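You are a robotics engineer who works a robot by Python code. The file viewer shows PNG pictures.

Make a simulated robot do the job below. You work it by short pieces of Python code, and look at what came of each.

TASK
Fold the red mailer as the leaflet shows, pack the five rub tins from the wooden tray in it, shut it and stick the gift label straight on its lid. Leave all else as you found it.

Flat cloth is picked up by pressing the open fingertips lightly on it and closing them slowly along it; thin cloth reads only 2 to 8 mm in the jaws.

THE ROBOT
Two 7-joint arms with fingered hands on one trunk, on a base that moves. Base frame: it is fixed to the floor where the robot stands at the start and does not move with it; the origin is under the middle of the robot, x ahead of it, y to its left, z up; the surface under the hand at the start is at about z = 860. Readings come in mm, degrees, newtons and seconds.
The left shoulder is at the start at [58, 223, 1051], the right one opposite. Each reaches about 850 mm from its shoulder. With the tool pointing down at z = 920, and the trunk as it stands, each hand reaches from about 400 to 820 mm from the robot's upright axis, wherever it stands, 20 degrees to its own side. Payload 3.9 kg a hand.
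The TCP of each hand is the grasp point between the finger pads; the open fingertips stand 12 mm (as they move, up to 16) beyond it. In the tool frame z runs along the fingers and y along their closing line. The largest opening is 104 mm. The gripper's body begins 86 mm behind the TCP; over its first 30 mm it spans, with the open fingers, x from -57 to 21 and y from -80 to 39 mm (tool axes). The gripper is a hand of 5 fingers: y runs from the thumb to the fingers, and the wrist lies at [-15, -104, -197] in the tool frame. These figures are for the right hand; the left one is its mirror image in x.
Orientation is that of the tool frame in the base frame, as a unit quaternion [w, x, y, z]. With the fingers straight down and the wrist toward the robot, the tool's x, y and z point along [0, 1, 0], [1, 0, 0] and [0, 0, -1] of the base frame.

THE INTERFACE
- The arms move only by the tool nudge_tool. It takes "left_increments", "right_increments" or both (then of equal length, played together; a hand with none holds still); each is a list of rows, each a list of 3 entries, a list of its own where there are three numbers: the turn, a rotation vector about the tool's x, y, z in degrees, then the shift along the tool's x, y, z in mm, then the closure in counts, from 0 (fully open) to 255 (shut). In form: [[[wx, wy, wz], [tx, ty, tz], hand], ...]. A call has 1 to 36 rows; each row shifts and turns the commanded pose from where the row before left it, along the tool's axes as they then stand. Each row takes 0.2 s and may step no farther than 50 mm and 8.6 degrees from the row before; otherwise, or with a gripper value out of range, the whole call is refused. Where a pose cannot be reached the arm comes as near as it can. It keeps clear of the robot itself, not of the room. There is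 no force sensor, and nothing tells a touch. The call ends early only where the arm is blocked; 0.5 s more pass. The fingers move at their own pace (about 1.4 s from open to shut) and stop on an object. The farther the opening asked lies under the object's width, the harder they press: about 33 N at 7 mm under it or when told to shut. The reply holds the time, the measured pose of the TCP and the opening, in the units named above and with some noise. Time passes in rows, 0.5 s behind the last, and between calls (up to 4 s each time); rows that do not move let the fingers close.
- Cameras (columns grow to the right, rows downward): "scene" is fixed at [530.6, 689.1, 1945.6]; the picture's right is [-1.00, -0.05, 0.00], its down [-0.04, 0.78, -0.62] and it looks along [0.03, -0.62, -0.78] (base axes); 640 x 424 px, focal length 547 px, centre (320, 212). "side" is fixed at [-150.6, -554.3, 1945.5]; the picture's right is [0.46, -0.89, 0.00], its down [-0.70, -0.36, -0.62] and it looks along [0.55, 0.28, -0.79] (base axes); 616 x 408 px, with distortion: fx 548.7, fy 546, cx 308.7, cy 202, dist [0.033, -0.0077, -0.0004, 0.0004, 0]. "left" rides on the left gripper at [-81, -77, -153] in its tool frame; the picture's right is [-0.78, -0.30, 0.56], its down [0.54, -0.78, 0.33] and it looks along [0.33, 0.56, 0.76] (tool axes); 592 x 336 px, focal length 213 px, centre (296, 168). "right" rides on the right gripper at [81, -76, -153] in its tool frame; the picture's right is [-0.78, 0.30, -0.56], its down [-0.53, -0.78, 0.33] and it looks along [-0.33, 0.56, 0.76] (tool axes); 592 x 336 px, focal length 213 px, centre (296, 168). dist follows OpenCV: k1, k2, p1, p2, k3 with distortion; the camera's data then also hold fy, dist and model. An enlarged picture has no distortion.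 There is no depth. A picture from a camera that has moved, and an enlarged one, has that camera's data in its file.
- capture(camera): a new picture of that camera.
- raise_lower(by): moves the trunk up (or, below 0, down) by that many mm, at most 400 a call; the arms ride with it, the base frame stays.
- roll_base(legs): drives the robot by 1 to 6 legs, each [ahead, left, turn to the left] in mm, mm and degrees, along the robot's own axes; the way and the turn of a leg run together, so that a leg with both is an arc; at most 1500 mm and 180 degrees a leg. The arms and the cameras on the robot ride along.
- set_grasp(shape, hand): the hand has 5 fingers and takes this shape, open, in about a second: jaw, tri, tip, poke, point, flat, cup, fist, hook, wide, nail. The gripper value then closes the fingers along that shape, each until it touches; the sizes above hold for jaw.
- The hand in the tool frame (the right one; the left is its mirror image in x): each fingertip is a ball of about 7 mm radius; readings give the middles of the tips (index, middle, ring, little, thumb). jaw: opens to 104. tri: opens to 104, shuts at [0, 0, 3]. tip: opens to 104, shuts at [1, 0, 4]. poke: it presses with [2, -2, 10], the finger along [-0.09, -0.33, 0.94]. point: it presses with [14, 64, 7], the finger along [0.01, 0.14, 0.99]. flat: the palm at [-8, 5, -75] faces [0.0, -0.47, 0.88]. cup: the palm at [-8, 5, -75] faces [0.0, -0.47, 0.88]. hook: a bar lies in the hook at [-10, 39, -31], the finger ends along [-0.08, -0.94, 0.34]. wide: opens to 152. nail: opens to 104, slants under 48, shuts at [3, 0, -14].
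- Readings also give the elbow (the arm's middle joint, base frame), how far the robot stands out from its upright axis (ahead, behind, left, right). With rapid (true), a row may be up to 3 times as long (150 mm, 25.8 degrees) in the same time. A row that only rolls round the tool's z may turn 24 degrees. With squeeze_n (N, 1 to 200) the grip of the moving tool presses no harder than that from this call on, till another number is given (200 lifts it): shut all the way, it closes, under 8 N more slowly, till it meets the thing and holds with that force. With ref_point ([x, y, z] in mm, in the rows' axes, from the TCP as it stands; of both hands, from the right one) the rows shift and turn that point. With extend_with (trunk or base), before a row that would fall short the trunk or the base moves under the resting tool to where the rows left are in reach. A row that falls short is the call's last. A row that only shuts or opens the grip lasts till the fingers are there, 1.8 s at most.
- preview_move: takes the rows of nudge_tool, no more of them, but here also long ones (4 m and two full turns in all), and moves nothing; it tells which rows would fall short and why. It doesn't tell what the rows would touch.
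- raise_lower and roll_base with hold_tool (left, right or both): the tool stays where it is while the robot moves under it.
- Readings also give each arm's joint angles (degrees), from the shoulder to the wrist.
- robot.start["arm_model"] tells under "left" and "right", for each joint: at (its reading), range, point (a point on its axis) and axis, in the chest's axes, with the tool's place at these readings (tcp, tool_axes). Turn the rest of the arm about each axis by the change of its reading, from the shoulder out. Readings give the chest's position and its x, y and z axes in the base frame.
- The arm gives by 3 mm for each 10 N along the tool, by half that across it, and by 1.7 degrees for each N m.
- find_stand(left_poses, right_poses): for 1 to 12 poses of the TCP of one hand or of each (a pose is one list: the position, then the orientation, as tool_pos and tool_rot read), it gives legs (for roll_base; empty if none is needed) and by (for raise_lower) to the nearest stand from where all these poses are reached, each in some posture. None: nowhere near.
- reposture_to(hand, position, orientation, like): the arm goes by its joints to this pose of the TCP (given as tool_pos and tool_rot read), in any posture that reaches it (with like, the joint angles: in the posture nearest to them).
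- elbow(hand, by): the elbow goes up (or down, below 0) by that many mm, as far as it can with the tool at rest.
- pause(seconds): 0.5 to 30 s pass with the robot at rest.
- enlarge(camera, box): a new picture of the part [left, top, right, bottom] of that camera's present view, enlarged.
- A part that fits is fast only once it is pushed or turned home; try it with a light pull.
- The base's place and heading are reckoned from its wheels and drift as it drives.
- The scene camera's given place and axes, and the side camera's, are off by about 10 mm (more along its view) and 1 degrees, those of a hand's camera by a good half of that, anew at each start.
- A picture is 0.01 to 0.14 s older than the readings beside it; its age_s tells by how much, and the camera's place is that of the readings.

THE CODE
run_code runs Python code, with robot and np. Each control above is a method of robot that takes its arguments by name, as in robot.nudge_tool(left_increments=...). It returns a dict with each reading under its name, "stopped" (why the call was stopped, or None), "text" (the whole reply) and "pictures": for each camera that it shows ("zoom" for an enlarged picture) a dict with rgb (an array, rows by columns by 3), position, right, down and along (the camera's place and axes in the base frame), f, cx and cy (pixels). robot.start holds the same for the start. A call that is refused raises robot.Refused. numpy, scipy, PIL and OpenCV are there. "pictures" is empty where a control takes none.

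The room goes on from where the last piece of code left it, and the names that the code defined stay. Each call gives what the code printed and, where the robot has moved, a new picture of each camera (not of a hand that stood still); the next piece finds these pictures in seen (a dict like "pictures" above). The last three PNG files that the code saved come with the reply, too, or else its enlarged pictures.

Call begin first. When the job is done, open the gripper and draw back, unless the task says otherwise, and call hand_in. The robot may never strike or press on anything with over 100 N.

Request:
begin()

```text
The code runs in /workdir/runs/start0.
time_s: 0.0
left_tool_pos: [503.1, -20.1, 1095.5]
left_tool_rot: [0.0, 0.707, 0.707, 0.0]
left_gripper_width: 103.6
left_shape: jaw
left_fingertips: [[-6.2, 57.8, 2.8], [10.8, 59.1, 4.0], [27.6, 60.5, -0.3], [42.9, 56.9, -19.3], [0.3, -59.4, 2.5]]
left_joint angles: [114.7, 9.5, -62.8, 89.8, 66.6, -111.5, 70.6]
left_elbow: [369.4, 261.1, 1146.1]
right_tool_pos: [437.9, -416.3, 1140.3]
right_tool_rot: [0.0, 0.707, 0.707, 0.0]
right_gripper_width: 103.9
right_shape: jaw
right_fingertips: [[5.8, 58.1, 3.3], [-10.4, 59.0, 3.6], [-27.6, 58.8, -0.7], [-43.3, 57.1, -18.9], [-0.2, -58.7, 2.5]]
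right_joint angles: [105.2, 65.9, -36.4, 97.0, 79.6, -115.3, 22.8]
right_elbow: [199.1, -517.6, 1080.2]
trunk travel left (down, up): [-175.0, 216.0]
robot x, y, heading: [-1.3, -0.1, 0.1]
stands out: [580.0, 424.0, 327.0, 593.0]
chest position: [19.8, -2.4, 1055.3]
chest axes: [[0.9857, 0.0003, -0.1684], [0.0, 1.0, 0.0019], [0.1684, -0.0019, 0.9857]]
at 0 s; pictures: scene, right, left, side
```

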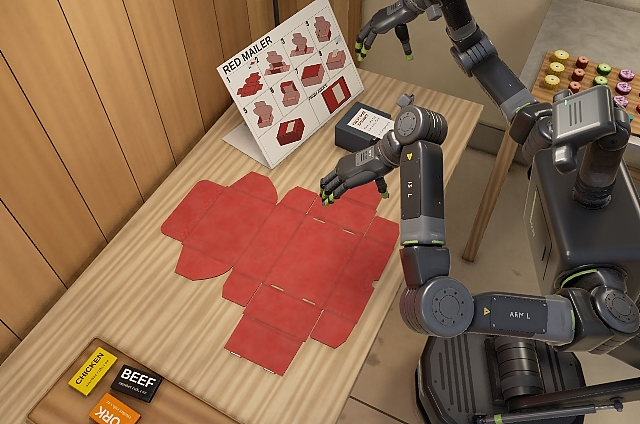

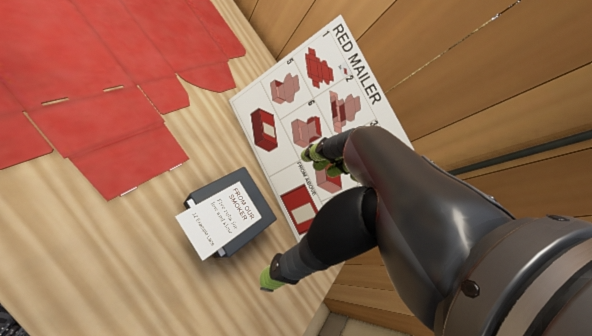

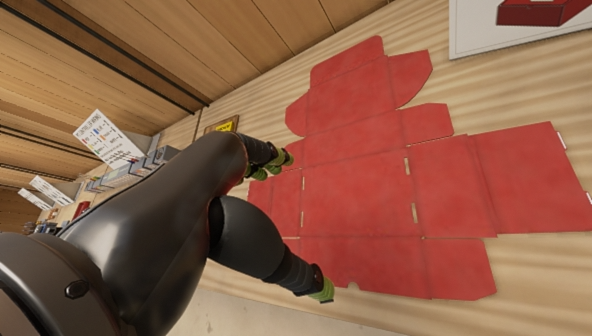

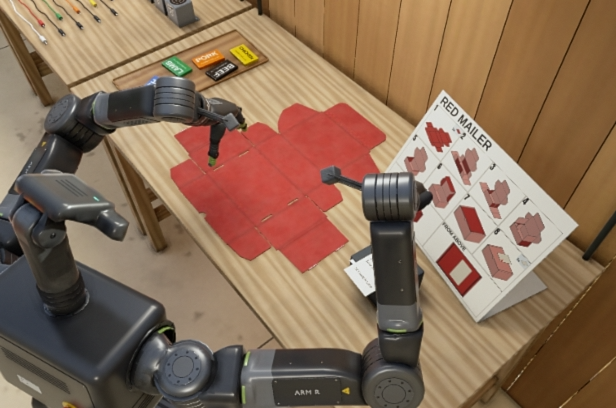

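```python
import json
print(robot.start.keys())
print(robot.start['text'] if 'text' in robot.start else '')
print(robot.start['arm_model'])
r=robot.enlarge(camera='scene', box=[210,0,370,170])
print(r['text'])
r=robot.enlarge(camera='side', box=[380,80,590,330])
r=robot.enlarge(camera='right', box=[220,10,420,250])
```

```text
dict_keys(['stopped', 'text', 'time_s', 'left_tool_pos', 'left_tool_rot', 'left_gripper_width', 'left_shape', 'left_fingertips', 'left_joint angles', 'left_elbow', 'right_tool_pos', 'right_tool_rot', 'right_gripper_width', 'right_shape', 'right_fingertips', 'right_joint angles', 'right_elbow', 'trunk travel left (down, up)', 'robot x, y, heading', 'stands out', 'chest position', 'chest axes', 'pictures', 'arm_model'])
time_s: 0.0
left_tool_pos: [503.1, -20.1, 1095.5]
left_tool_rot: [0.0, 0.707, 0.707, 0.0]
left_gripper_width: 103.6
left_shape: jaw
left_fingertips: [[-6.2, 57.8, 2.8], [10.8, 59.1, 4.0], [27.6, 60.5, -0.3], [42.9, 56.9, -19.3], [0.3, -59.4, 2.5]]
left_joint angles: [114.7, 9.5, -62.8, 89.8, 66.6, -111.5, 70.6]
left_elbow: [369.4, 261.1, 1146.1]
right_tool_pos: [437.9, -416.3, 1140.3]
right_tool_rot: [0.0, 0.707, 0.707, 0.0]
right_gripper_width: 103.9
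right_shape: jaw
right_fingertips: [[5.8, 58.1, 3.3], [-10.4, 59.0, 3.6], [-27.6, 58.8, -0.7], [-43.3, 57.1, -18.9], [-0.2, -58.7, 2.5]]
right_joint angles: [105.2, 65.9, -36.4, 97.0, 79.6, -115.3, 22.8]
right_elbow: [199.1, -517.6, 1080.2]
trunk travel left (down, up): [-175.0, 216.0]
robot x, y, heading: [-1.3, -0.1, 0.1]
stands out: [580.0, 424.0, 327.0, 593.0]
chest position: [19.8, -2.4, 1055.3]
chest axes: [[0.9857, 0.0003, -0.1684], [0.0, 1.0, 0.0019], [0.1684, -0.0019, 0.9857]]
{'left': {'at': [114.68, 9.48, -62.85, 89.78, 66.57, -111.53, 70.63], 'range': [[-66.0, 170.0], [-23.0, 147.0], [-147.0, 147.0], [2.0, 144.0], [-164.0, 164.0], [-115.0, 115.0], [-172.0, 172.0]], 'point': [[38.0, 155.6, 0.1], [38.0, 225.1, 0.0], [126.1, 241.3, 40.6], [330.3, 261.7, 144.9], [342.8, 180.2, 199.4], [331.5, 0.1, 297.9], [371.5, 0.0, 260.2]], 'axis': [[-0.0003, -1.0, 0.0019], [-0.4192, 0.0019, 0.9079], [-0.8956, -0.1651, -0.4132], [0.4411, -0.4517, -0.7755], [0.0552, 0.8761, -0.479], [-0.6465, -0.3342, -0.6858], [-0.7281, 0.0018, 0.6855]], 'slides': [False, False, False, False, False, False, False], 'tcp': [467.8, -15.4, 121.2], 'tool_axes': [[-0.0005, 1.0, -0.0032], [0.9856, 0.001, 0.1689], [0.1689, -0.0031, -0.9856]]}, 'right': {'at': [105.24, 65.93, -36.42, 97.0, 79.58, -115.34, 22.78], 'range': [[-66.0, 170.0], [-23.0, 147.0], [-147.0, 147.0], [2.0, 144.0], [-164.0, 164.0], [-115.0, 115.0], [-172.0, 172.0]], 'point': [[37.9, -151.5, 0.7], [37.9, -221.0, 0.8], [76.5, -310.7, 11.6], [172.9, -515.2, 55.1], [206.5, -498.6, 146.5], [259.9, -425.9, 331.3], [300.0, -426.1, 293.7]], 'axis': [[-0.0003, -1.0, 0.0019], [0.2647, -0.0019, -0.9643], [0.3931, -0.9129, 0.1097], [-0.8658, -0.3272, 0.3787], [0.2596, 0.3532, 0.8988], [0.2642, -0.9212, 0.2857], [0.7284, -0.0036, -0.6852]], 'slides':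 [False, False, False, False, False, False, False], 'tcp': [396.3, -411.8, 154.6], 'tool_axes': [[0.0012, 1.0, -0.0041], [0.9856, -0.0005, 0.1693], [0.1693, -0.0042, -0.9856]]}}
2.49 times; it has an f, cx and cy of its own
at 0 s; pictures: 002_zoom.png, 003_zoom.png, 004_zoom.png
```

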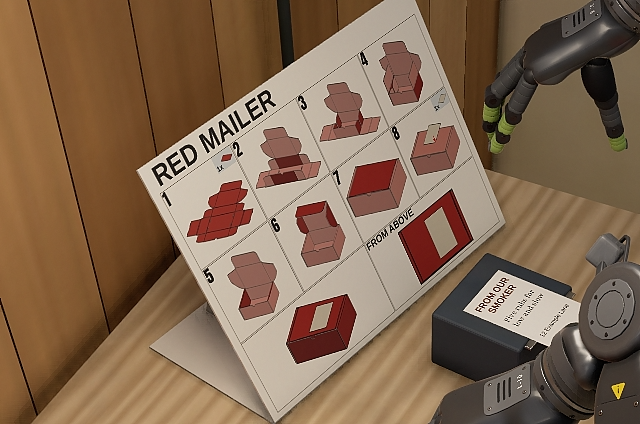

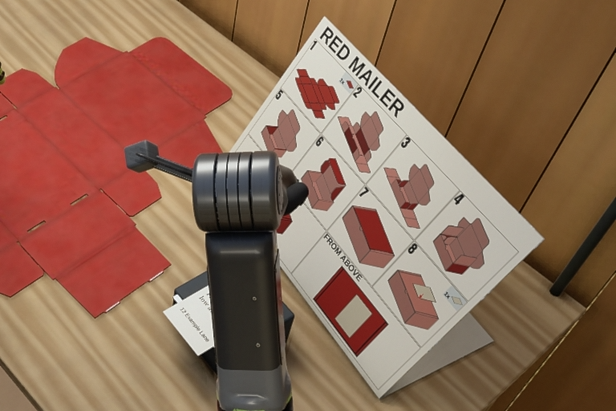

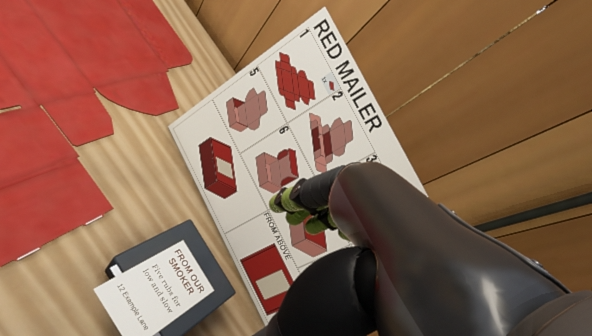

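```python
from PIL import Image
import cv2
def zoom(cam, box, name=None, scale=2):
    r=robot.enlarge(camera=cam, box=box)
    p=r['pictures']['zoom']
    if name:
        im=Image.fromarray(p['rgb'])
        im=im.resize((int(im.width*scale),int(im.height*scale)),Image.LANCZOS)
        im.save(name)
    return p
p=zoom('scene',[225,35,325,105],'a.png')
p=zoom('scene',[270,5,360,90],'b.png')
p=zoom('scene',[240,60,360,155],'c.png')
```

```text
at 0 s; pictures: a.png, b.png, c.png
```

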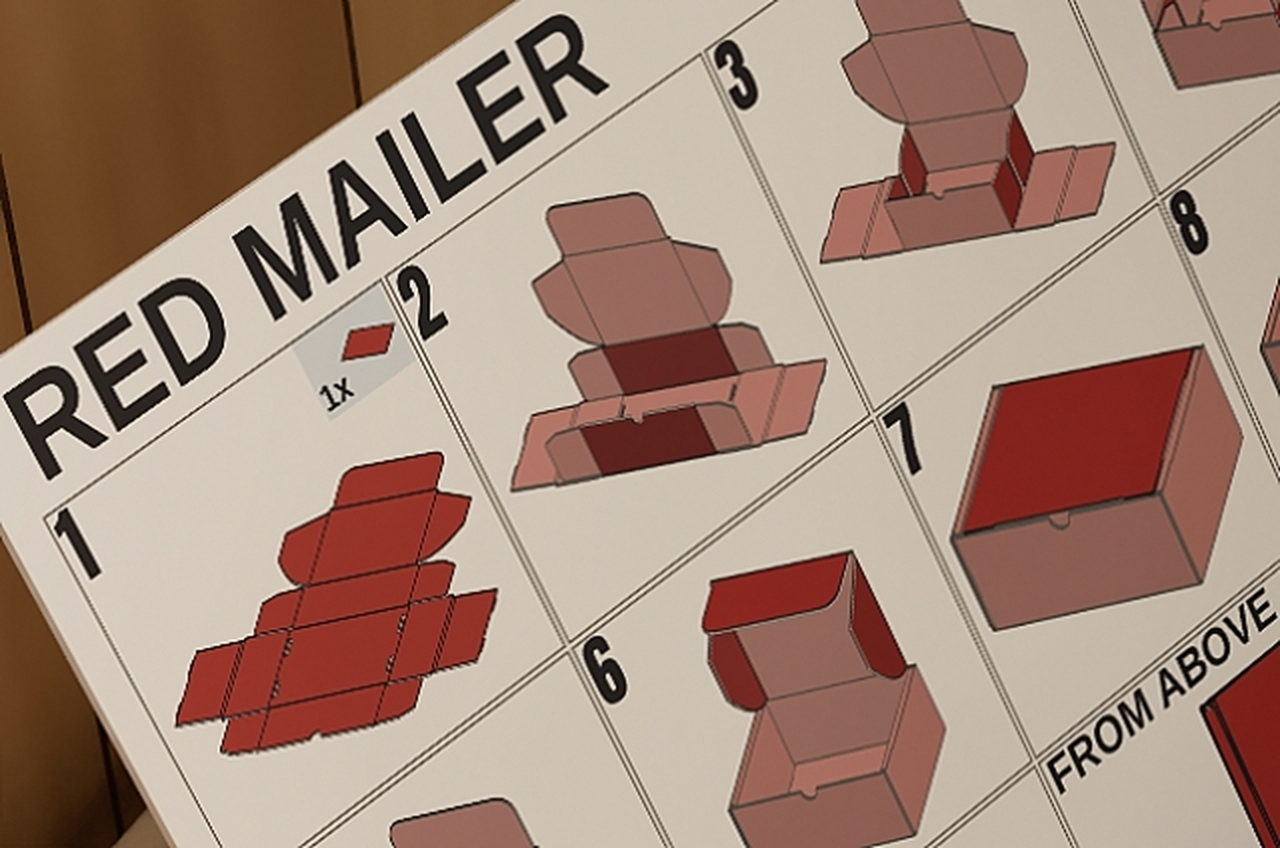

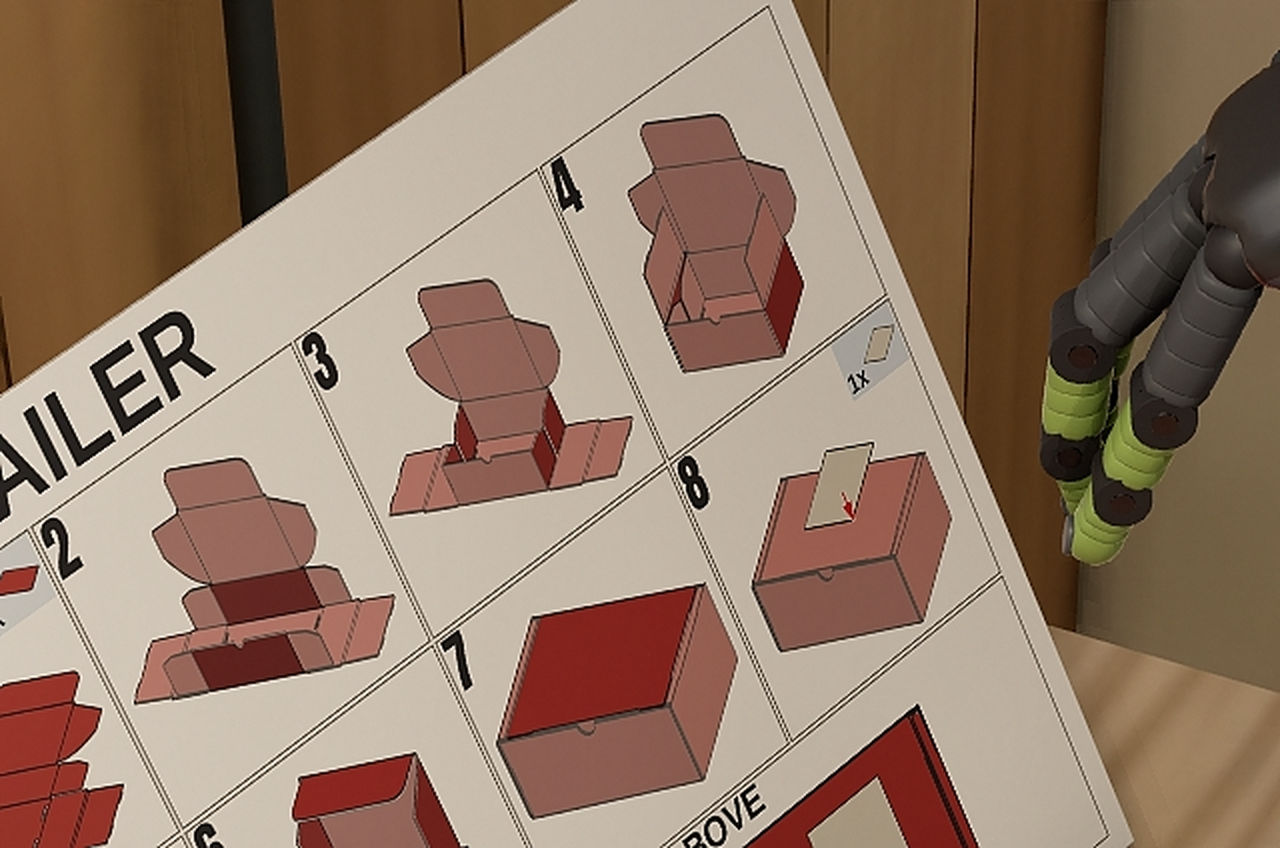

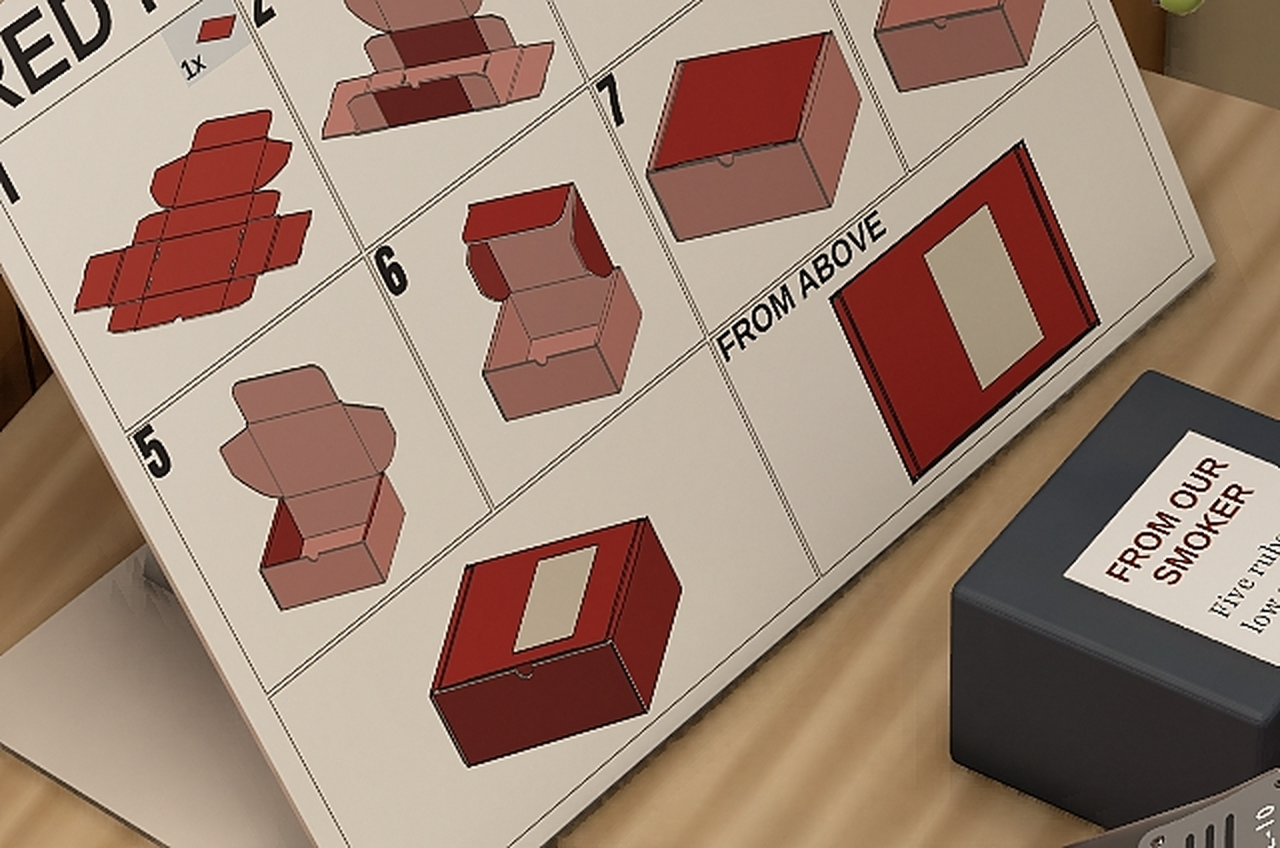

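```python
from scipy.spatial.transform import Rotation as Rot
S0=robot.start['pictures']
for k,p in S0.items():
    print(k,{kk:(v if kk!='rgb' else v.shape) for kk,v in p.items()})
def proj(p,X):
    X=np.asarray(X,float)
    d=X-np.array(p['position'])
    x=d@np.array(p['right']);y=d@np.array(p['down']);z=d@np.array(p['along'])
    x=x/z;y=y/z
    if p.get('dist') is not None:
        k1,k2,p1,p2,k3=p['dist'];r2=x*x+y*y
        f=1+k1*r2+k2*r2*r2+k3*r2**3
        x,y=x*f+2*p1*x*y+p2*(r2+2*x*x),y*f+p1*(r2+2*y*y)+2*p2*x*y
    fy=p.get('fy',p['f']) or p['f']
    return np.stack([p['cx']+p['f']*x,p['cy']+fy*y],-1)
def ray(p,u,v):
    fy=p.get('fy',p['f']) or p['f']
    x=(u-p['cx'])/p['f'];y=(v-p['cy'])/fy
    if p.get('dist') is not None:
        K=np.eye(3)
        q=cv2.undistortPoints(np.array([[[x,y]]],float),K,np.array(p['dist']))[0,0];x,y=q
    d=np.array(p['right'])*x+np.array(p['down'])*y+np.array(p['along'])
    return np.array(p['position'],float),d/np.linalg.norm(d)
def hit(p,u,v,z=860):
    o,d=ray(p,u,v);return o+d*(z-o[2])/d[2]
def tri(*obs):
    A=np.zeros((3,3));b=np.zeros(3);rs=[]
    for p,u,v in obs:
        o,d=ray(p,u,v);M=np.eye(3)-np.outer(d,d);A+=M;b+=M@o;rs.append((o,M))
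    X=np.linalg.solve(A,b)
    return X,[round(float(np.linalg.norm(M@(X-o))),1) for o,M in rs]
def rect(p,xr,yr,z=860,s=1.5,name=None,grid=50):
    # top view: up=+x, left=+y
    xs=np.arange(xr[1],xr[0],-1/s);ys=np.arange(yr[1],yr[0],-1/s)
    X,Y=np.meshgrid(xs,ys,indexing='ij')
    P=np.stack([X,Y,np.full_like(X,z)],-1)
    uv=proj(p,P).astype(np.float32)
    im=cv2.remap(np.ascontiguousarray(p['rgb']),uv[...,0],uv[...,1],cv2.INTER_CUBIC)
    if grid:
        ov=im.copy()
        for x in range(int(np.ceil(xr[0]/grid)*grid),int(xr[1])+1,grid):
            r=int((xr[1]-x)*s);cv2.line(ov,(0,r),(im.shape[1],r),(0,255,255),1)
        for y in range(int(np.ceil(yr[0]/grid)*grid),int(yr[1])+1,grid):
            c=int((yr[1]-y)*s);cv2.line(ov,(c,0),(c,im.shape[0]),(0,255,255),1)
        im=cv2.addWeighted(im,0.75,ov,0.25,0)
        for x in range(int(np.ceil(xr[0]/grid)*grid),int(xr[1])+1,grid):
            r=int((xr[1]-x)*s);cv2.putText(im,str(x),(2,r-2),0,0.4,(0,0,255),1)
        for y in range(int(np.ceil(yr[0]/grid)*grid),int(yr[1])+1,grid):
            c=int((yr[1]-y)*s);cv2.putText(im,str(y),(c+2,12),0,0.4,(0,0,255),1)
    if name: Image.fromarray(im).save(name)
    return im
rect(S0['scene'],(200,1050),(-650,700),s=1,name='a.png')
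rect(S0['side'],(200,1050),(-650,700),s=1,name='b.png')
rect(S0['left'],(200,1050),(-650,700),s=1,name='c.png');
```

```text
scene {'position': array([ 530.6,  689.1, 1945.6]), 'right': array([-0.9989, -0.0478,  0.    ]), 'down': array([-0.0375,  0.7837, -0.6199]), 'along': array([ 0.0296, -0.6192, -0.7846]), 'f': 547.1, 'cx': 320.0, 'cy': 212.0, 'age_s': 0.025, 'rgb': (424, 640, 3)}
right {'position': array([ 363.5, -335.6, 1292. ]), 'right': array([ 0.2961, -0.7765,  0.5562]), 'down': array([-0.7772, -0.5344, -0.3324]), 'along': array([ 0.5554, -0.3338, -0.7617]), 'f': 212.9, 'cx': 296.0, 'cy': 168.0, 'age_s': 0.043, 'rgb': (336, 592, 3)}
left {'position': array([ 428.7, -102.8, 1248.4]), 'right': array([-0.296 , -0.7758, -0.5573]), 'down': array([-0.7783,  0.5342, -0.33  ]), 'along': array([ 0.5538,  0.3361, -0.7619]), 'f': 212.9, 'cx': 296.0, 'cy': 168.0, 'age_s': 0.035, 'rgb': (336, 592, 3)}
side {'position': array([-150.6, -554.3, 1945.5]), 'right': array([ 0.4569, -0.8895,  0.    ]), 'down': array([-0.6991, -0.3591, -0.6183]), 'along': array([ 0.55  ,  0.2825, -0.7859]), 'f': 548.7, 'cx': 308.7, 'cy': 202.0, 'fy': 546.0, 'dist': array([ 0.033 , -0.0077, -0.0004,  0.0004,  0.    ]), 'model': 'radial', 'age_s': 0.024, 'rgb': (408, 616, 3)}
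at 0 s; pictures: a.png, b.png, c.png
```

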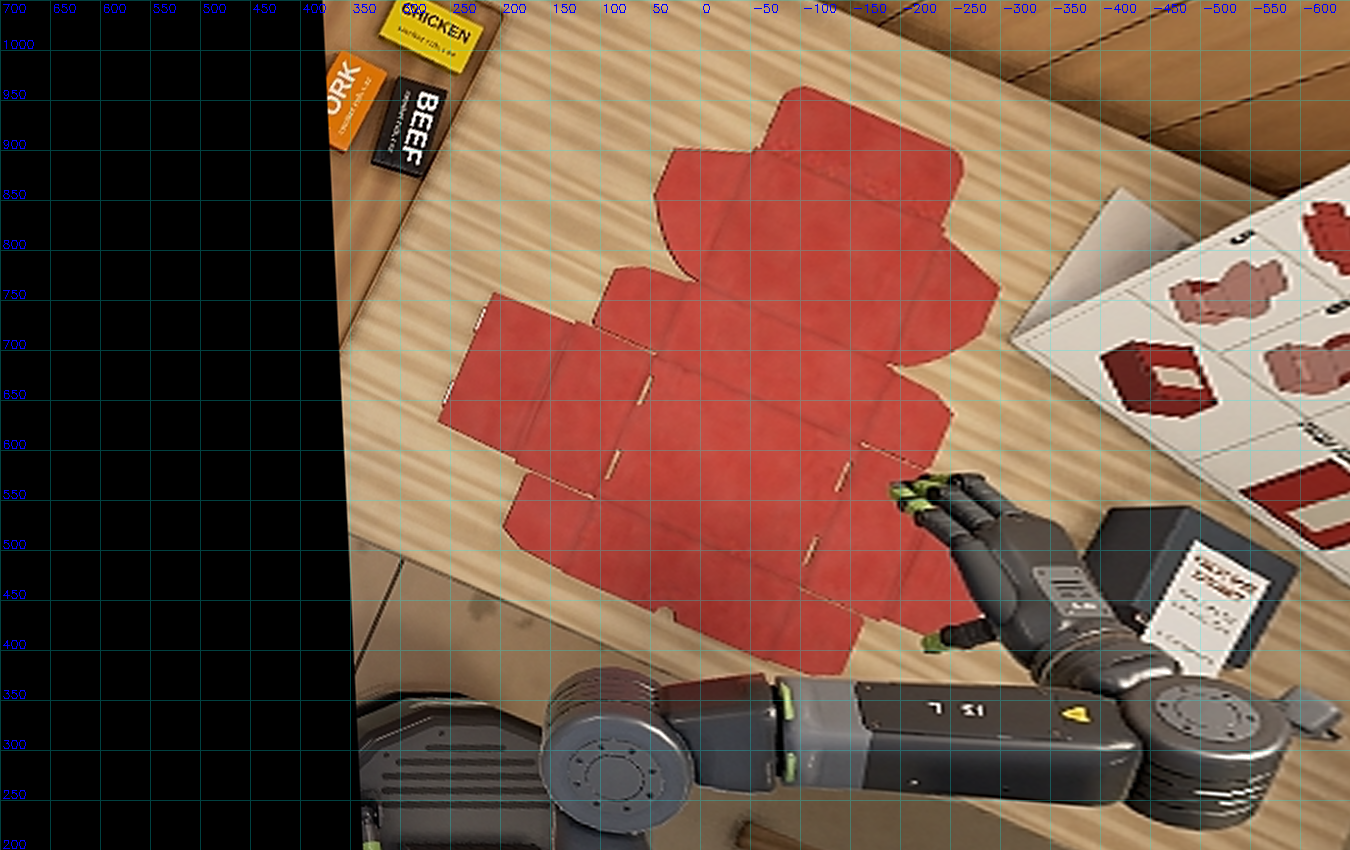

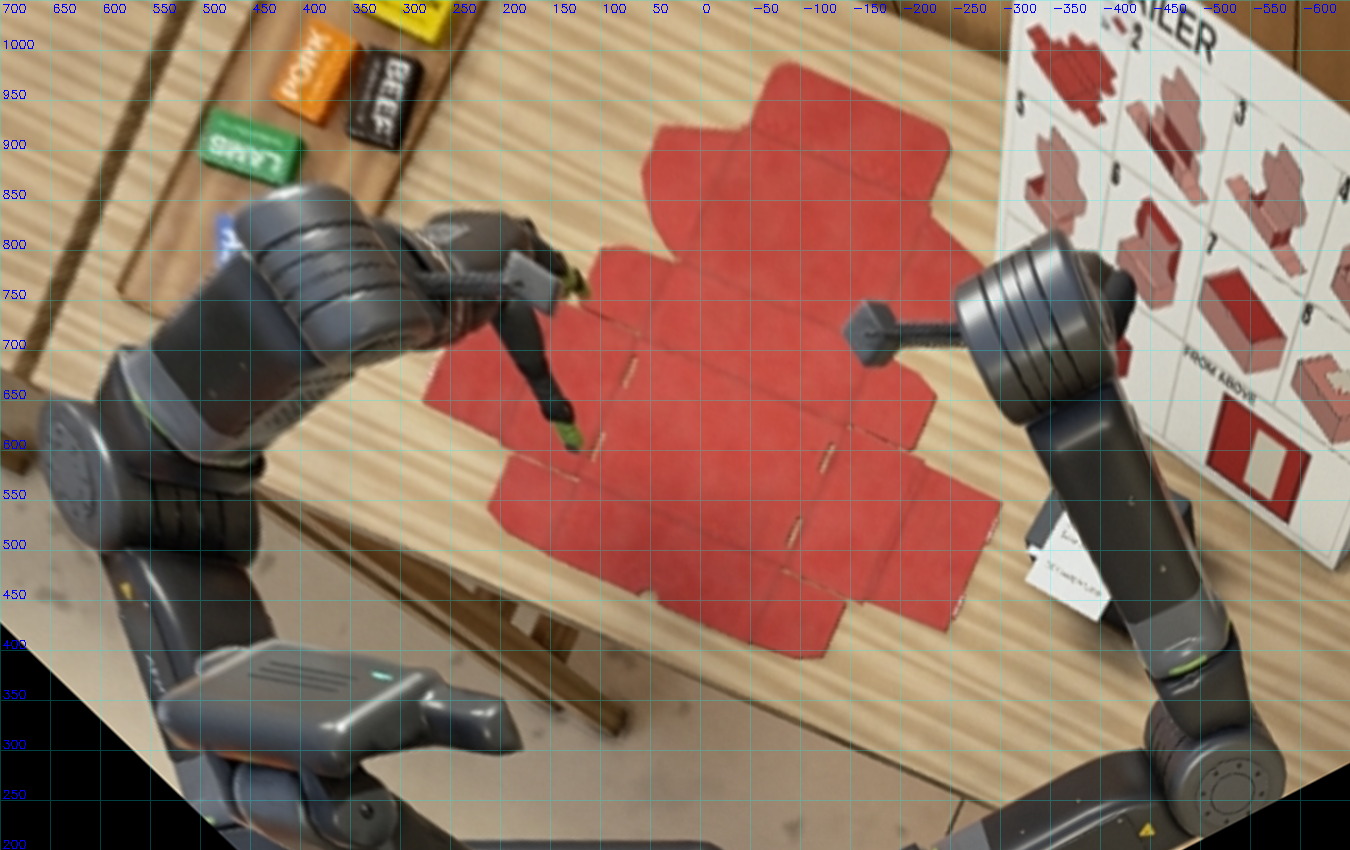

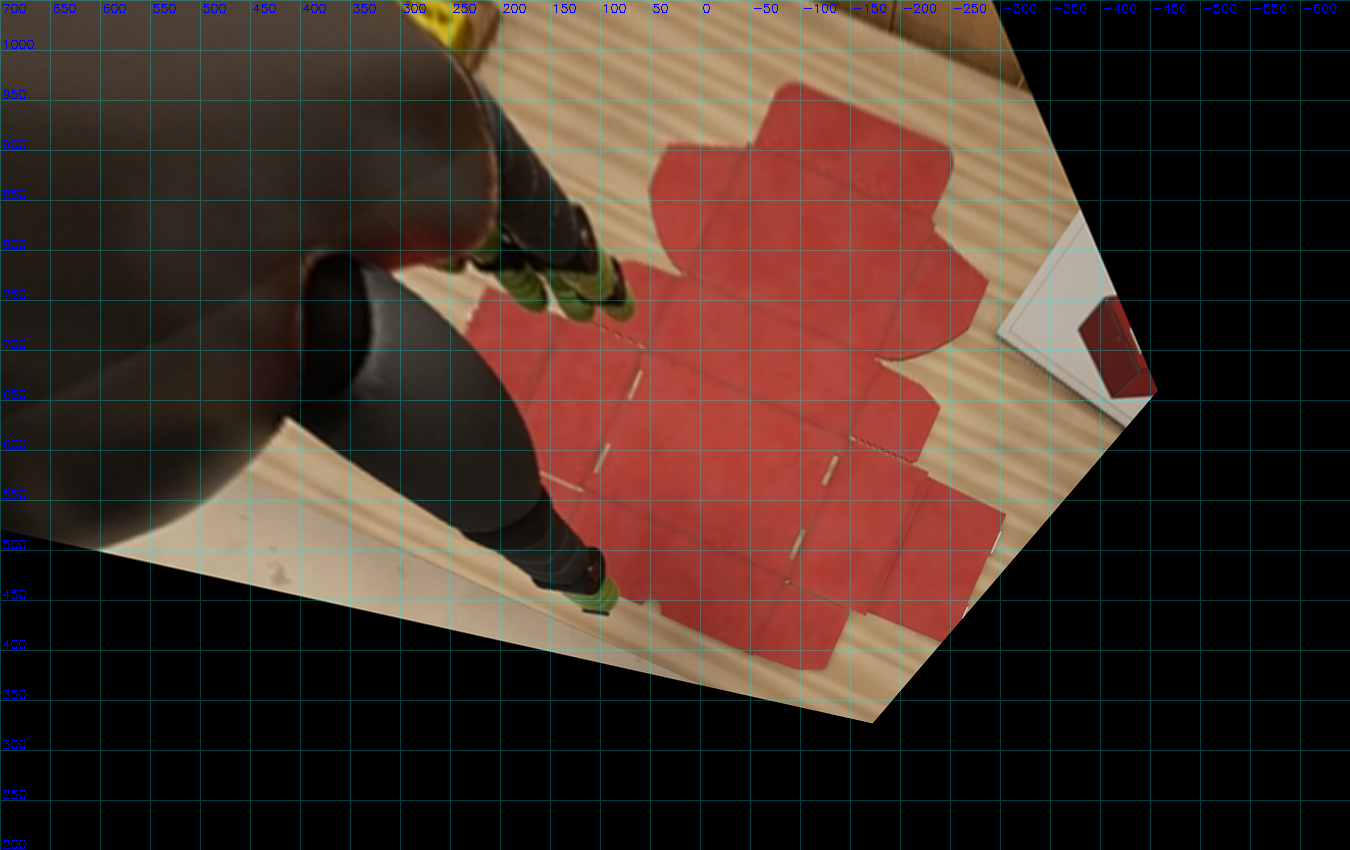

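```python
p1=zoom('scene',[200,260,360,380],'a.png')
p2=zoom('scene',[150,160,310,290],'b.png')
p3=zoom('left',[380,90,592,310],'c.png')
```

```text
at 0 s; pictures: a.png, b.png, c.png
```

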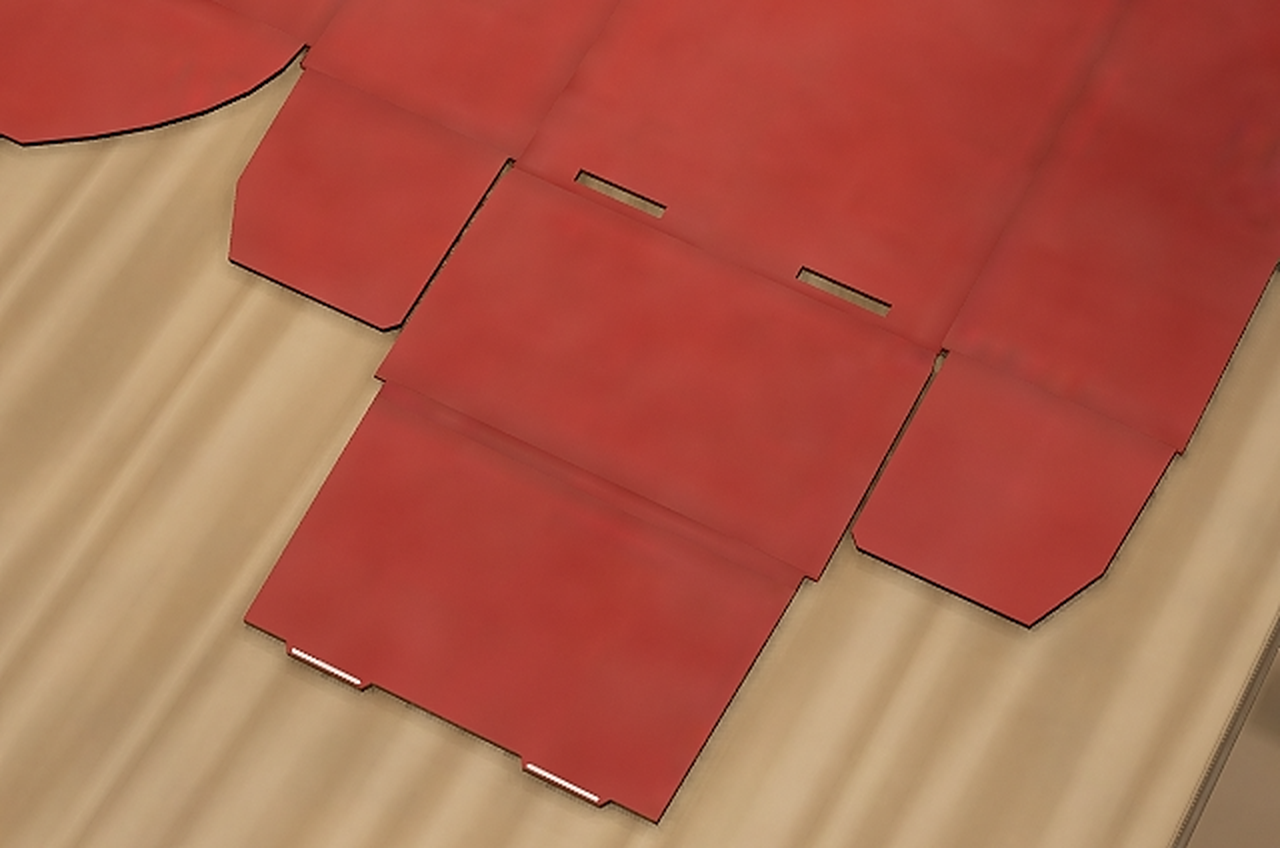

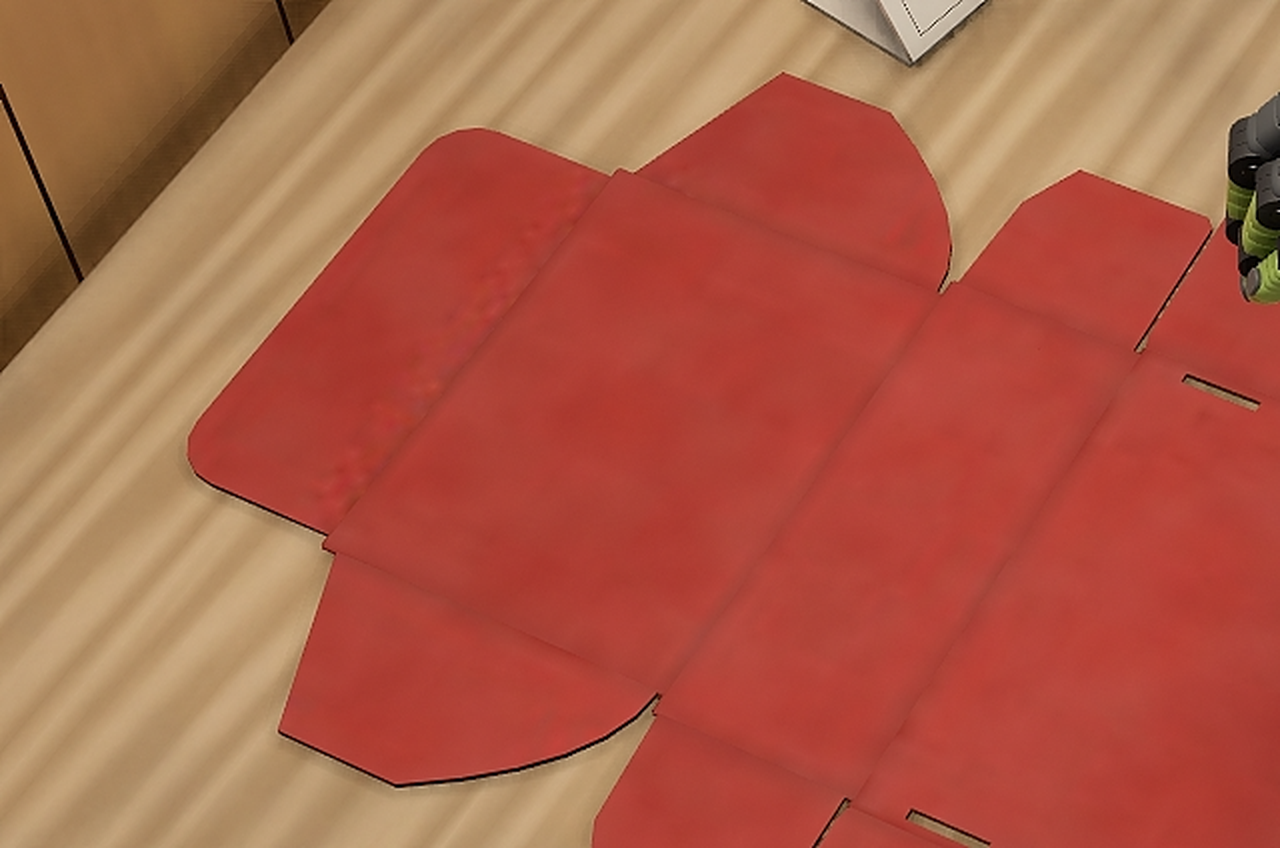

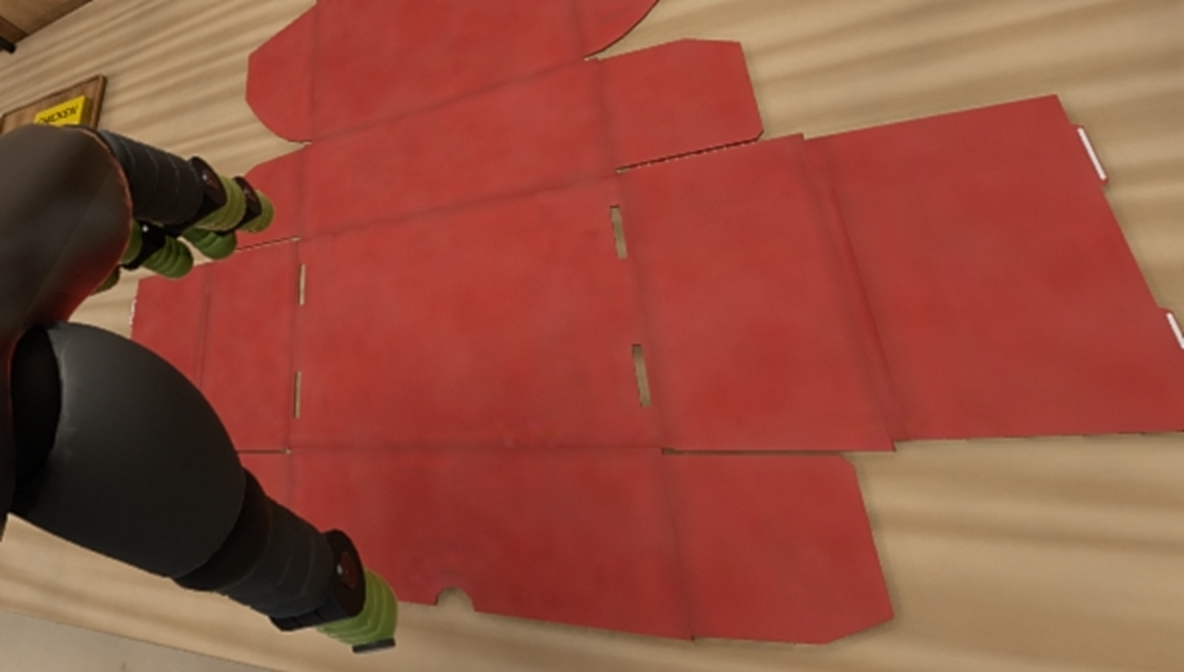

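```python
last={}
def upd(r):
    global last
    if 'left_tool_pos' in r: last=r
    return r
def show(r=None):
    r=r or last
    for k in ['stopped','time_s','left_tool_pos','left_tool_rot','left_gripper_width','left_joint angles','left_elbow','right_tool_pos','right_tool_rot','right_gripper_width','right_joint angles','right_elbow','robot x, y, heading','chest position','trunk travel left (down, up)']:
        if k in r: print(k,r[k])
r=upd(robot.roll_base(legs=[[0,0,-24],[-15,229,0]]))
print(r['text'])
```

```text
time_s: 3.4
left_tool_pos: [531.7, -4.8, 1095.9]
left_tool_rot: [-0.001, 0.838, 0.545, -0.001]
left_gripper_width: 103.6
left_shape: jaw
left_fingertips: [[-6.2, 57.8, 2.8], [10.8, 59.1, 4.0], [27.6, 60.5, -0.3], [42.9, 56.9, -19.3], [0.3, -59.4, 2.5]]
left_joint angles: [114.7, 9.5, -62.9, 89.7, 66.6, -111.5, 70.6]
left_elbow: [525.4, 306.6, 1144.6]
right_tool_pos: [312.0, -339.9, 1140.3]
right_tool_rot: [0.0, 0.839, 0.544, 0.001]
right_gripper_width: 103.9
right_shape: jaw
right_fingertips: [[5.8, 58.1, 3.3], [-10.4, 59.0, 3.6], [-27.6, 58.8, -0.7], [-43.3, 57.1, -18.9], [-0.2, -58.7, 2.5]]
right_joint angles: [105.3, 65.8, -36.4, 97.0, 79.6, -115.4, 22.8]
right_elbow: [50.9, -338.7, 1081.7]
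trunk travel left (down, up): [-175.0, 216.0]
robot x, y, heading: [81.7, 218.1, -24.3]
stands out: [580.0, 424.0, 328.0, 592.0]
chest position: [96.5, 208.9, 1055.8]
chest axes: [[0.9006, -0.4008, -0.1684], [0.4068, 0.9135, 0.0011], [0.1534, -0.0695, 0.9857]]
at 3 s; pictures: scene, right, left, side
```

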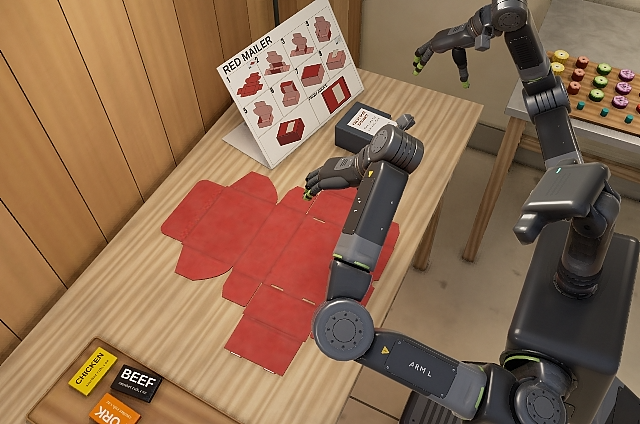

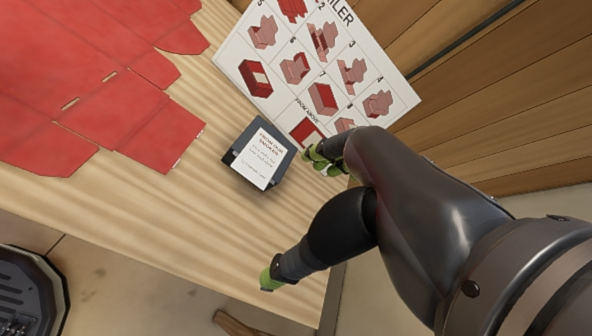

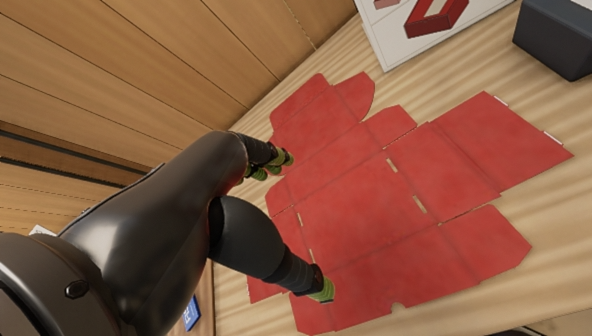

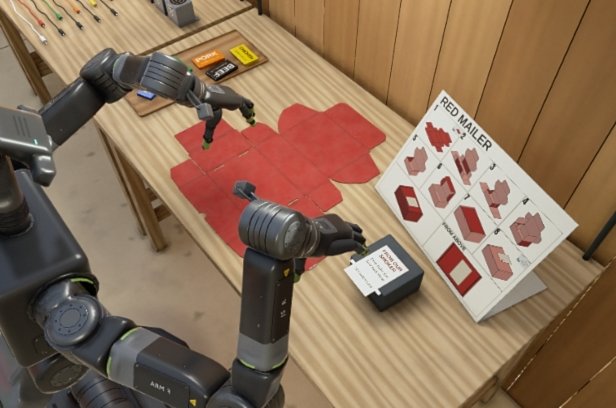

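```python
lib=r'''
import numpy as np, cv2
from PIL import Image
from scipy.spatial.transform import Rotation as Rot, Slerp
from scipy.optimize import least_squares
TH=np.radians(-24.0); OW=np.array([590.,-10.,860.])
RW=np.array([[np.cos(TH),-np.sin(TH),0],[np.sin(TH),np.cos(TH),0],[0,0,1]])
def toW(p): return (np.asarray(p,float)-OW)@RW
def toB(p): return np.asarray(p,float)@RW.T+OW
def q2R(q): return Rot.from_quat([q[1],q[2],q[3],q[0]]).as_matrix()
def R2q(R):
    x,y,z,w=Rot.from_matrix(R).as_quat(); return [float(w),float(x),float(y),float(z)]
def rv(v): return Rot.from_rotvec(np.radians(np.asarray(v,float))).as_matrix()
def Rx(a): return rv([a,0,0])
def Ry(a): return rv([0,a,0])
def Rz(a): return rv([0,0,a])
def unit(v): v=np.asarray(v,float); return v/np.linalg.norm(v)
RD=np.array([[0,1,0],[1,0,0],[0,0,-1.]])
def ori(z,y):
    z=unit(z); y=np.asarray(y,float); y=unit(y-z*(y@z)); return np.stack([np.cross(y,z),y,z],1)
def ang(A,B): return float(np.degrees(np.linalg.norm(Rot.from_matrix(A.T@B).as_rotvec())))
ST={'last':None,'cmd':{},'grip':{'left':0,'right':0}}
def upd(r):
    if 'left_tool_pos' in r: ST['last']=r
    return r
def meas(h):
    r=ST['last']; return toW(r[h+'_tool_pos']), RW.T@q2R(r[h+'_tool_rot'])
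def sync(h=None):
    for hh in ([h] if h else ['left','right']): ST['cmd'][hh]=meas(hh)
def cmd(h): return ST['cmd'][h]
def tips(h):
    p,R=meas(h); return p+np.array(ST['last'][h+'_fingertips'])@R.T
def f1(v): return [round(float(x),1) for x in np.ravel(v)]
def f2(v): return [round(float(x),2) for x in np.ravel(v)]
def st(hs=('left','right')):
    r=ST['last']
    if isinstance(hs,str): hs=[hs]
    for h in hs:
        p,R=meas(h); c,C=cmd(h)
        print(h,r[h+'_shape'],'p',f1(p),'err',f1(p-c),'aerr %.1f'%ang(R,C),'z',f2(R[:,2]),'y',f2(R[:,1]),'w',r[h+'_gripper_width'],'q',[int(round(x)) for x in r[h+'_joint angles']],'elb',[int(x) for x in toW(r[h+'_elbow'])])
    if r.get('stopped'): print('STOPPED',r['stopped'])
def interp(a,b,n):
    (p0,R0),(p1,R1)=a,b; w=Rot.from_matrix(R0.T@R1).as_rotvec()
    return [(p0+(p1-p0)*t,R0@Rot.from_rotvec(w*t).as_matrix()) for t in np.arange(1,n+1)/n]
def nsteps(a,b,v,w):
    return max(1,int(np.ceil(max(np.linalg.norm(b[0]-a[0])/v,ang(a[1],b[1])/w)-1e-6)))
def torows(start,path,grips):
    rows=[];p,R=start
    for (p1,R1),g in zip(path,grips):
        rows.append([[float(x) for x in np.degrees(Rot.from_matrix(R.T@R1).as_rotvec())],[float(x) for x in R.T@(p1-p)],int(round(g))]);p,R=p1,R1
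    return rows
def play(paths,grips=None,quiet=False,**kw):
    """paths: {hand:[(p,R),...]} equal length"""
    grips=grips or {}
    n=max(len(v) for v in paths.values())
    paths={h:list(v)+[v[-1]]*(n-len(v)) for h,v in paths.items()}
    G={}
    for h in paths:
        g=grips.get(h,ST['grip'][h]); G[h]=list(g)+[g[-1]]*(n-len(g)) if hasattr(g,'__len__') else [g]*n
    for i in range(0,n,36):
        a={h+'_increments':torows(cmd(h),paths[h][i:i+36],G[h][i:i+36]) for h in paths}
        r=upd(robot.nudge_tool(**a,**kw))
        for h in paths:
            ST['cmd'][h]=paths[h][i:i+36][-1]; ST['grip'][h]=G[h][i:i+36][-1]
        if r['stopped']:
            print('STOPPED:',r['stopped']); print(r['text'][:500])
            for h in paths: sync(h)
            raise RuntimeError('stopped')
    return r
def line(h,p=None,R=None,v=30,w=7,start=None):
    a=start or cmd(h); b=(a[0] if p is None else np.asarray(p,float), a[1] if R is None else R)
    return interp(a,b,nsteps(a,b,v,w))
def go(h,p=None,R=None,g=None,v=30,w=7,**kw):
    return play({h:line(h,p,R,v,w)},{h:g} if g is not None else None,**kw)
def rel(h,d,**kw): return go(h,cmd(h)[0]+np.asarray(d,float),**kw)
def go2(l,r,v=30,w=7,gl=None,gr=None,**kw):
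    n=max(nsteps(cmd('left'),l,v,w),nsteps(cmd('right'),r,v,w)); g={}
    if gl is not None: g['left']=gl
    if gr is not None: g['right']=gr
    return play({'left':interp(cmd('left'),l,n),'right':interp(cmd('right'),r,n)},g,**kw)
def chain(h,wps,v=30,w=7,start=None):
    a=start or cmd(h); out=[]
    for b in wps:
        b=(np.asarray(b[0],float),b[1]); out+=interp(a,b,nsteps(a,b,v,w)); a=b
    return out
def grip(h,g,**kw): return play({h:[cmd(h)]},{h:g},**kw)
def shape(h,s):
    r=upd(robot.set_grasp(shape=s,hand=h)); ST['grip'][h]=0; return r
def prev(paths):
    a={h+'_increments':torows(cmd(h),v,[ST['grip'][h]]*len(v)) for h,v in paths.items()}
    return robot.preview_move(**a)['text']
# ---- arm model
AM=robot.start['arm_model']
def chest():
    r=ST['last']; return toW(r['chest position']), RW.T@np.array(r['chest axes']).T
def fk(h,q,ch=None,full=False):
    m=AM[h]; R=np.eye(3); t=np.zeros(3); pts=[]; ax=[]
    for i in range(7):
        a=np.array(m['axis'][i]); p=np.array(m['point'][i])
        pts.append(R@p+t); ax.append(R@a)
        Ri=cv2.Rodrigues(a/np.linalg.norm(a)*np.radians(q[i]-m['at'][i]))[0]
        t=t+R@(p-Ri@p); R=R@Ri
    cp,cR=ch or chest()
    P=cp+cR@(R@np.array(m['tcp'])+t); RR=cR@R@np.array(m['tool_axes']).T
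    if full: return P,RR,np.array(pts)@cR.T+cp,np.array(ax)@cR.T
    return P,RR
def ik(h,p,R,q0=None,ch=None,margin=2,it=80):
    lim=np.array(AM[h]['range']); q=np.array(q0 if q0 is not None else ST['last'][h+'_joint angles'],float); ch=ch or chest()
    lo=lim[:,0]+margin; hi=lim[:,1]-margin; q=np.clip(q,lo,hi)
    for k in range(it):
        P,RR,pts,ax=fk(h,q,ch,True)
        e=np.r_[p-P,200*Rot.from_matrix(R@RR.T).as_rotvec()]
        if np.linalg.norm(e)<0.3: break
        J=np.vstack([np.cross(ax,P-pts).T,200*ax.T]); free=np.ones(7)
        for _ in range(3):
            Jf=J*free; dq=np.degrees(Jf.T@np.linalg.solve(Jf@Jf.T+100*np.eye(6),e))
            bad=((q<=lo+1e-6)&(dq<0))|((q>=hi-1e-6)&(dq>0))
            if not bad.any(): break
            free[bad]=0
        s=np.abs(dq).max()
        if s>15: dq*=15/s
        q=np.clip(q+dq,lo,hi)
    return q,float(np.linalg.norm(e))
def ikall(h,p,R,n=12,ch=None,seed=0):
    rng=np.random.default_rng(seed); lim=np.array(AM[h]['range']); out=[]
    for k in range(n):
        q0=None if k==0 else lim[:,0]+(lim[:,1]-lim[:,0])*(0.15+0.7*rng.random(7))
        q,e=ik(h,np.asarray(p,float),R,q0,ch)
        if e<1: out.append((float(np.min(np.minimum(q-lim[:,0],lim[:,1]-q))),q,fk(h,q,ch,True)[2][3]))
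    return sorted(out,key=lambda x:-x[0])
def repost(h,p,R,like=None):
    kw={} if like is None else {'like':[float(x) for x in like]}
    r=upd(robot.reposture_to(hand=h,position=[float(x) for x in toB(p)],orientation=R2q(RW@R),**kw)); sync(h)
    if r['stopped']: print('STOPPED',r['stopped'])
    return r
'''
open('lib.py','w').write(lib); exec(lib)
upd(r); sync(); st()
for h in ['left','right']:
    P,R=fk(h,r[h+'_joint angles']); print(f1(P),ang(R,meas(h)[1]))
print(f1(chest()[0]), f1(toW([81.7,218.1,860])))
r=upd(robot.raise_lower(by=100)); sync(); st(); print(f1(chest()[0]),r['chest axes'],r['trunk travel left (down, up)'])
```

```text
left jaw p [-55.4, -19.0, 235.9] err [0.0, 0.0, 0.0] aerr 0.0 z [-0.0, -0.0, -1.0] y [1.0, 0.0, -0.0] w 103.6 q [115, 10, -63, 90, 67, -112, 71] elb [-187, 262, 284]
right jaw p [-119.8, -414.5, 280.3] err [0.0, 0.0, 0.0] aerr 0.0 z [0.0, 0.0, -1.0] y [1.0, -0.0, 0.0] w 103.9 q [105, 66, -36, 97, 80, -115, 23] elb [-358, -519, 221]
[-58.0, -16.0, 236.4] 0.16349853652703
[-123.1, -411.8, 281.4] 0.32439218124458147
[-539.9, -0.7, 195.8] [-557.1, 1.6, 0.0]
left jaw p [-54.2, -21.1, 334.9] err [0.0, 0.0, 0.0] aerr 0.0 z [-0.0, -0.0, -1.0] y [1.0, 0.0, -0.0] w 103.6 q [100, 5, -54, 84, 53, -115, 61] elb [-208, 234, 350]
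right jaw p [-119.8, -416.4, 378.1] err [0.0, 0.0, 0.0] aerr 0.0 z [-0.0, -0.0, -1.0] y [1.0, -0.0, -0.0] w 103.9 q [95, 60, -33, 92, 73, -115, 20] elb [-363, -504, 321]
[-572.2, -3.0, 298.9] [[0.9122, -0.4063, -0.0538], [0.407, 0.9134, 0.002], [0.0483, -0.0237, 0.9985]] [-275.0, 116.0]
at 5 s; pictures: scene, right, left, side
```

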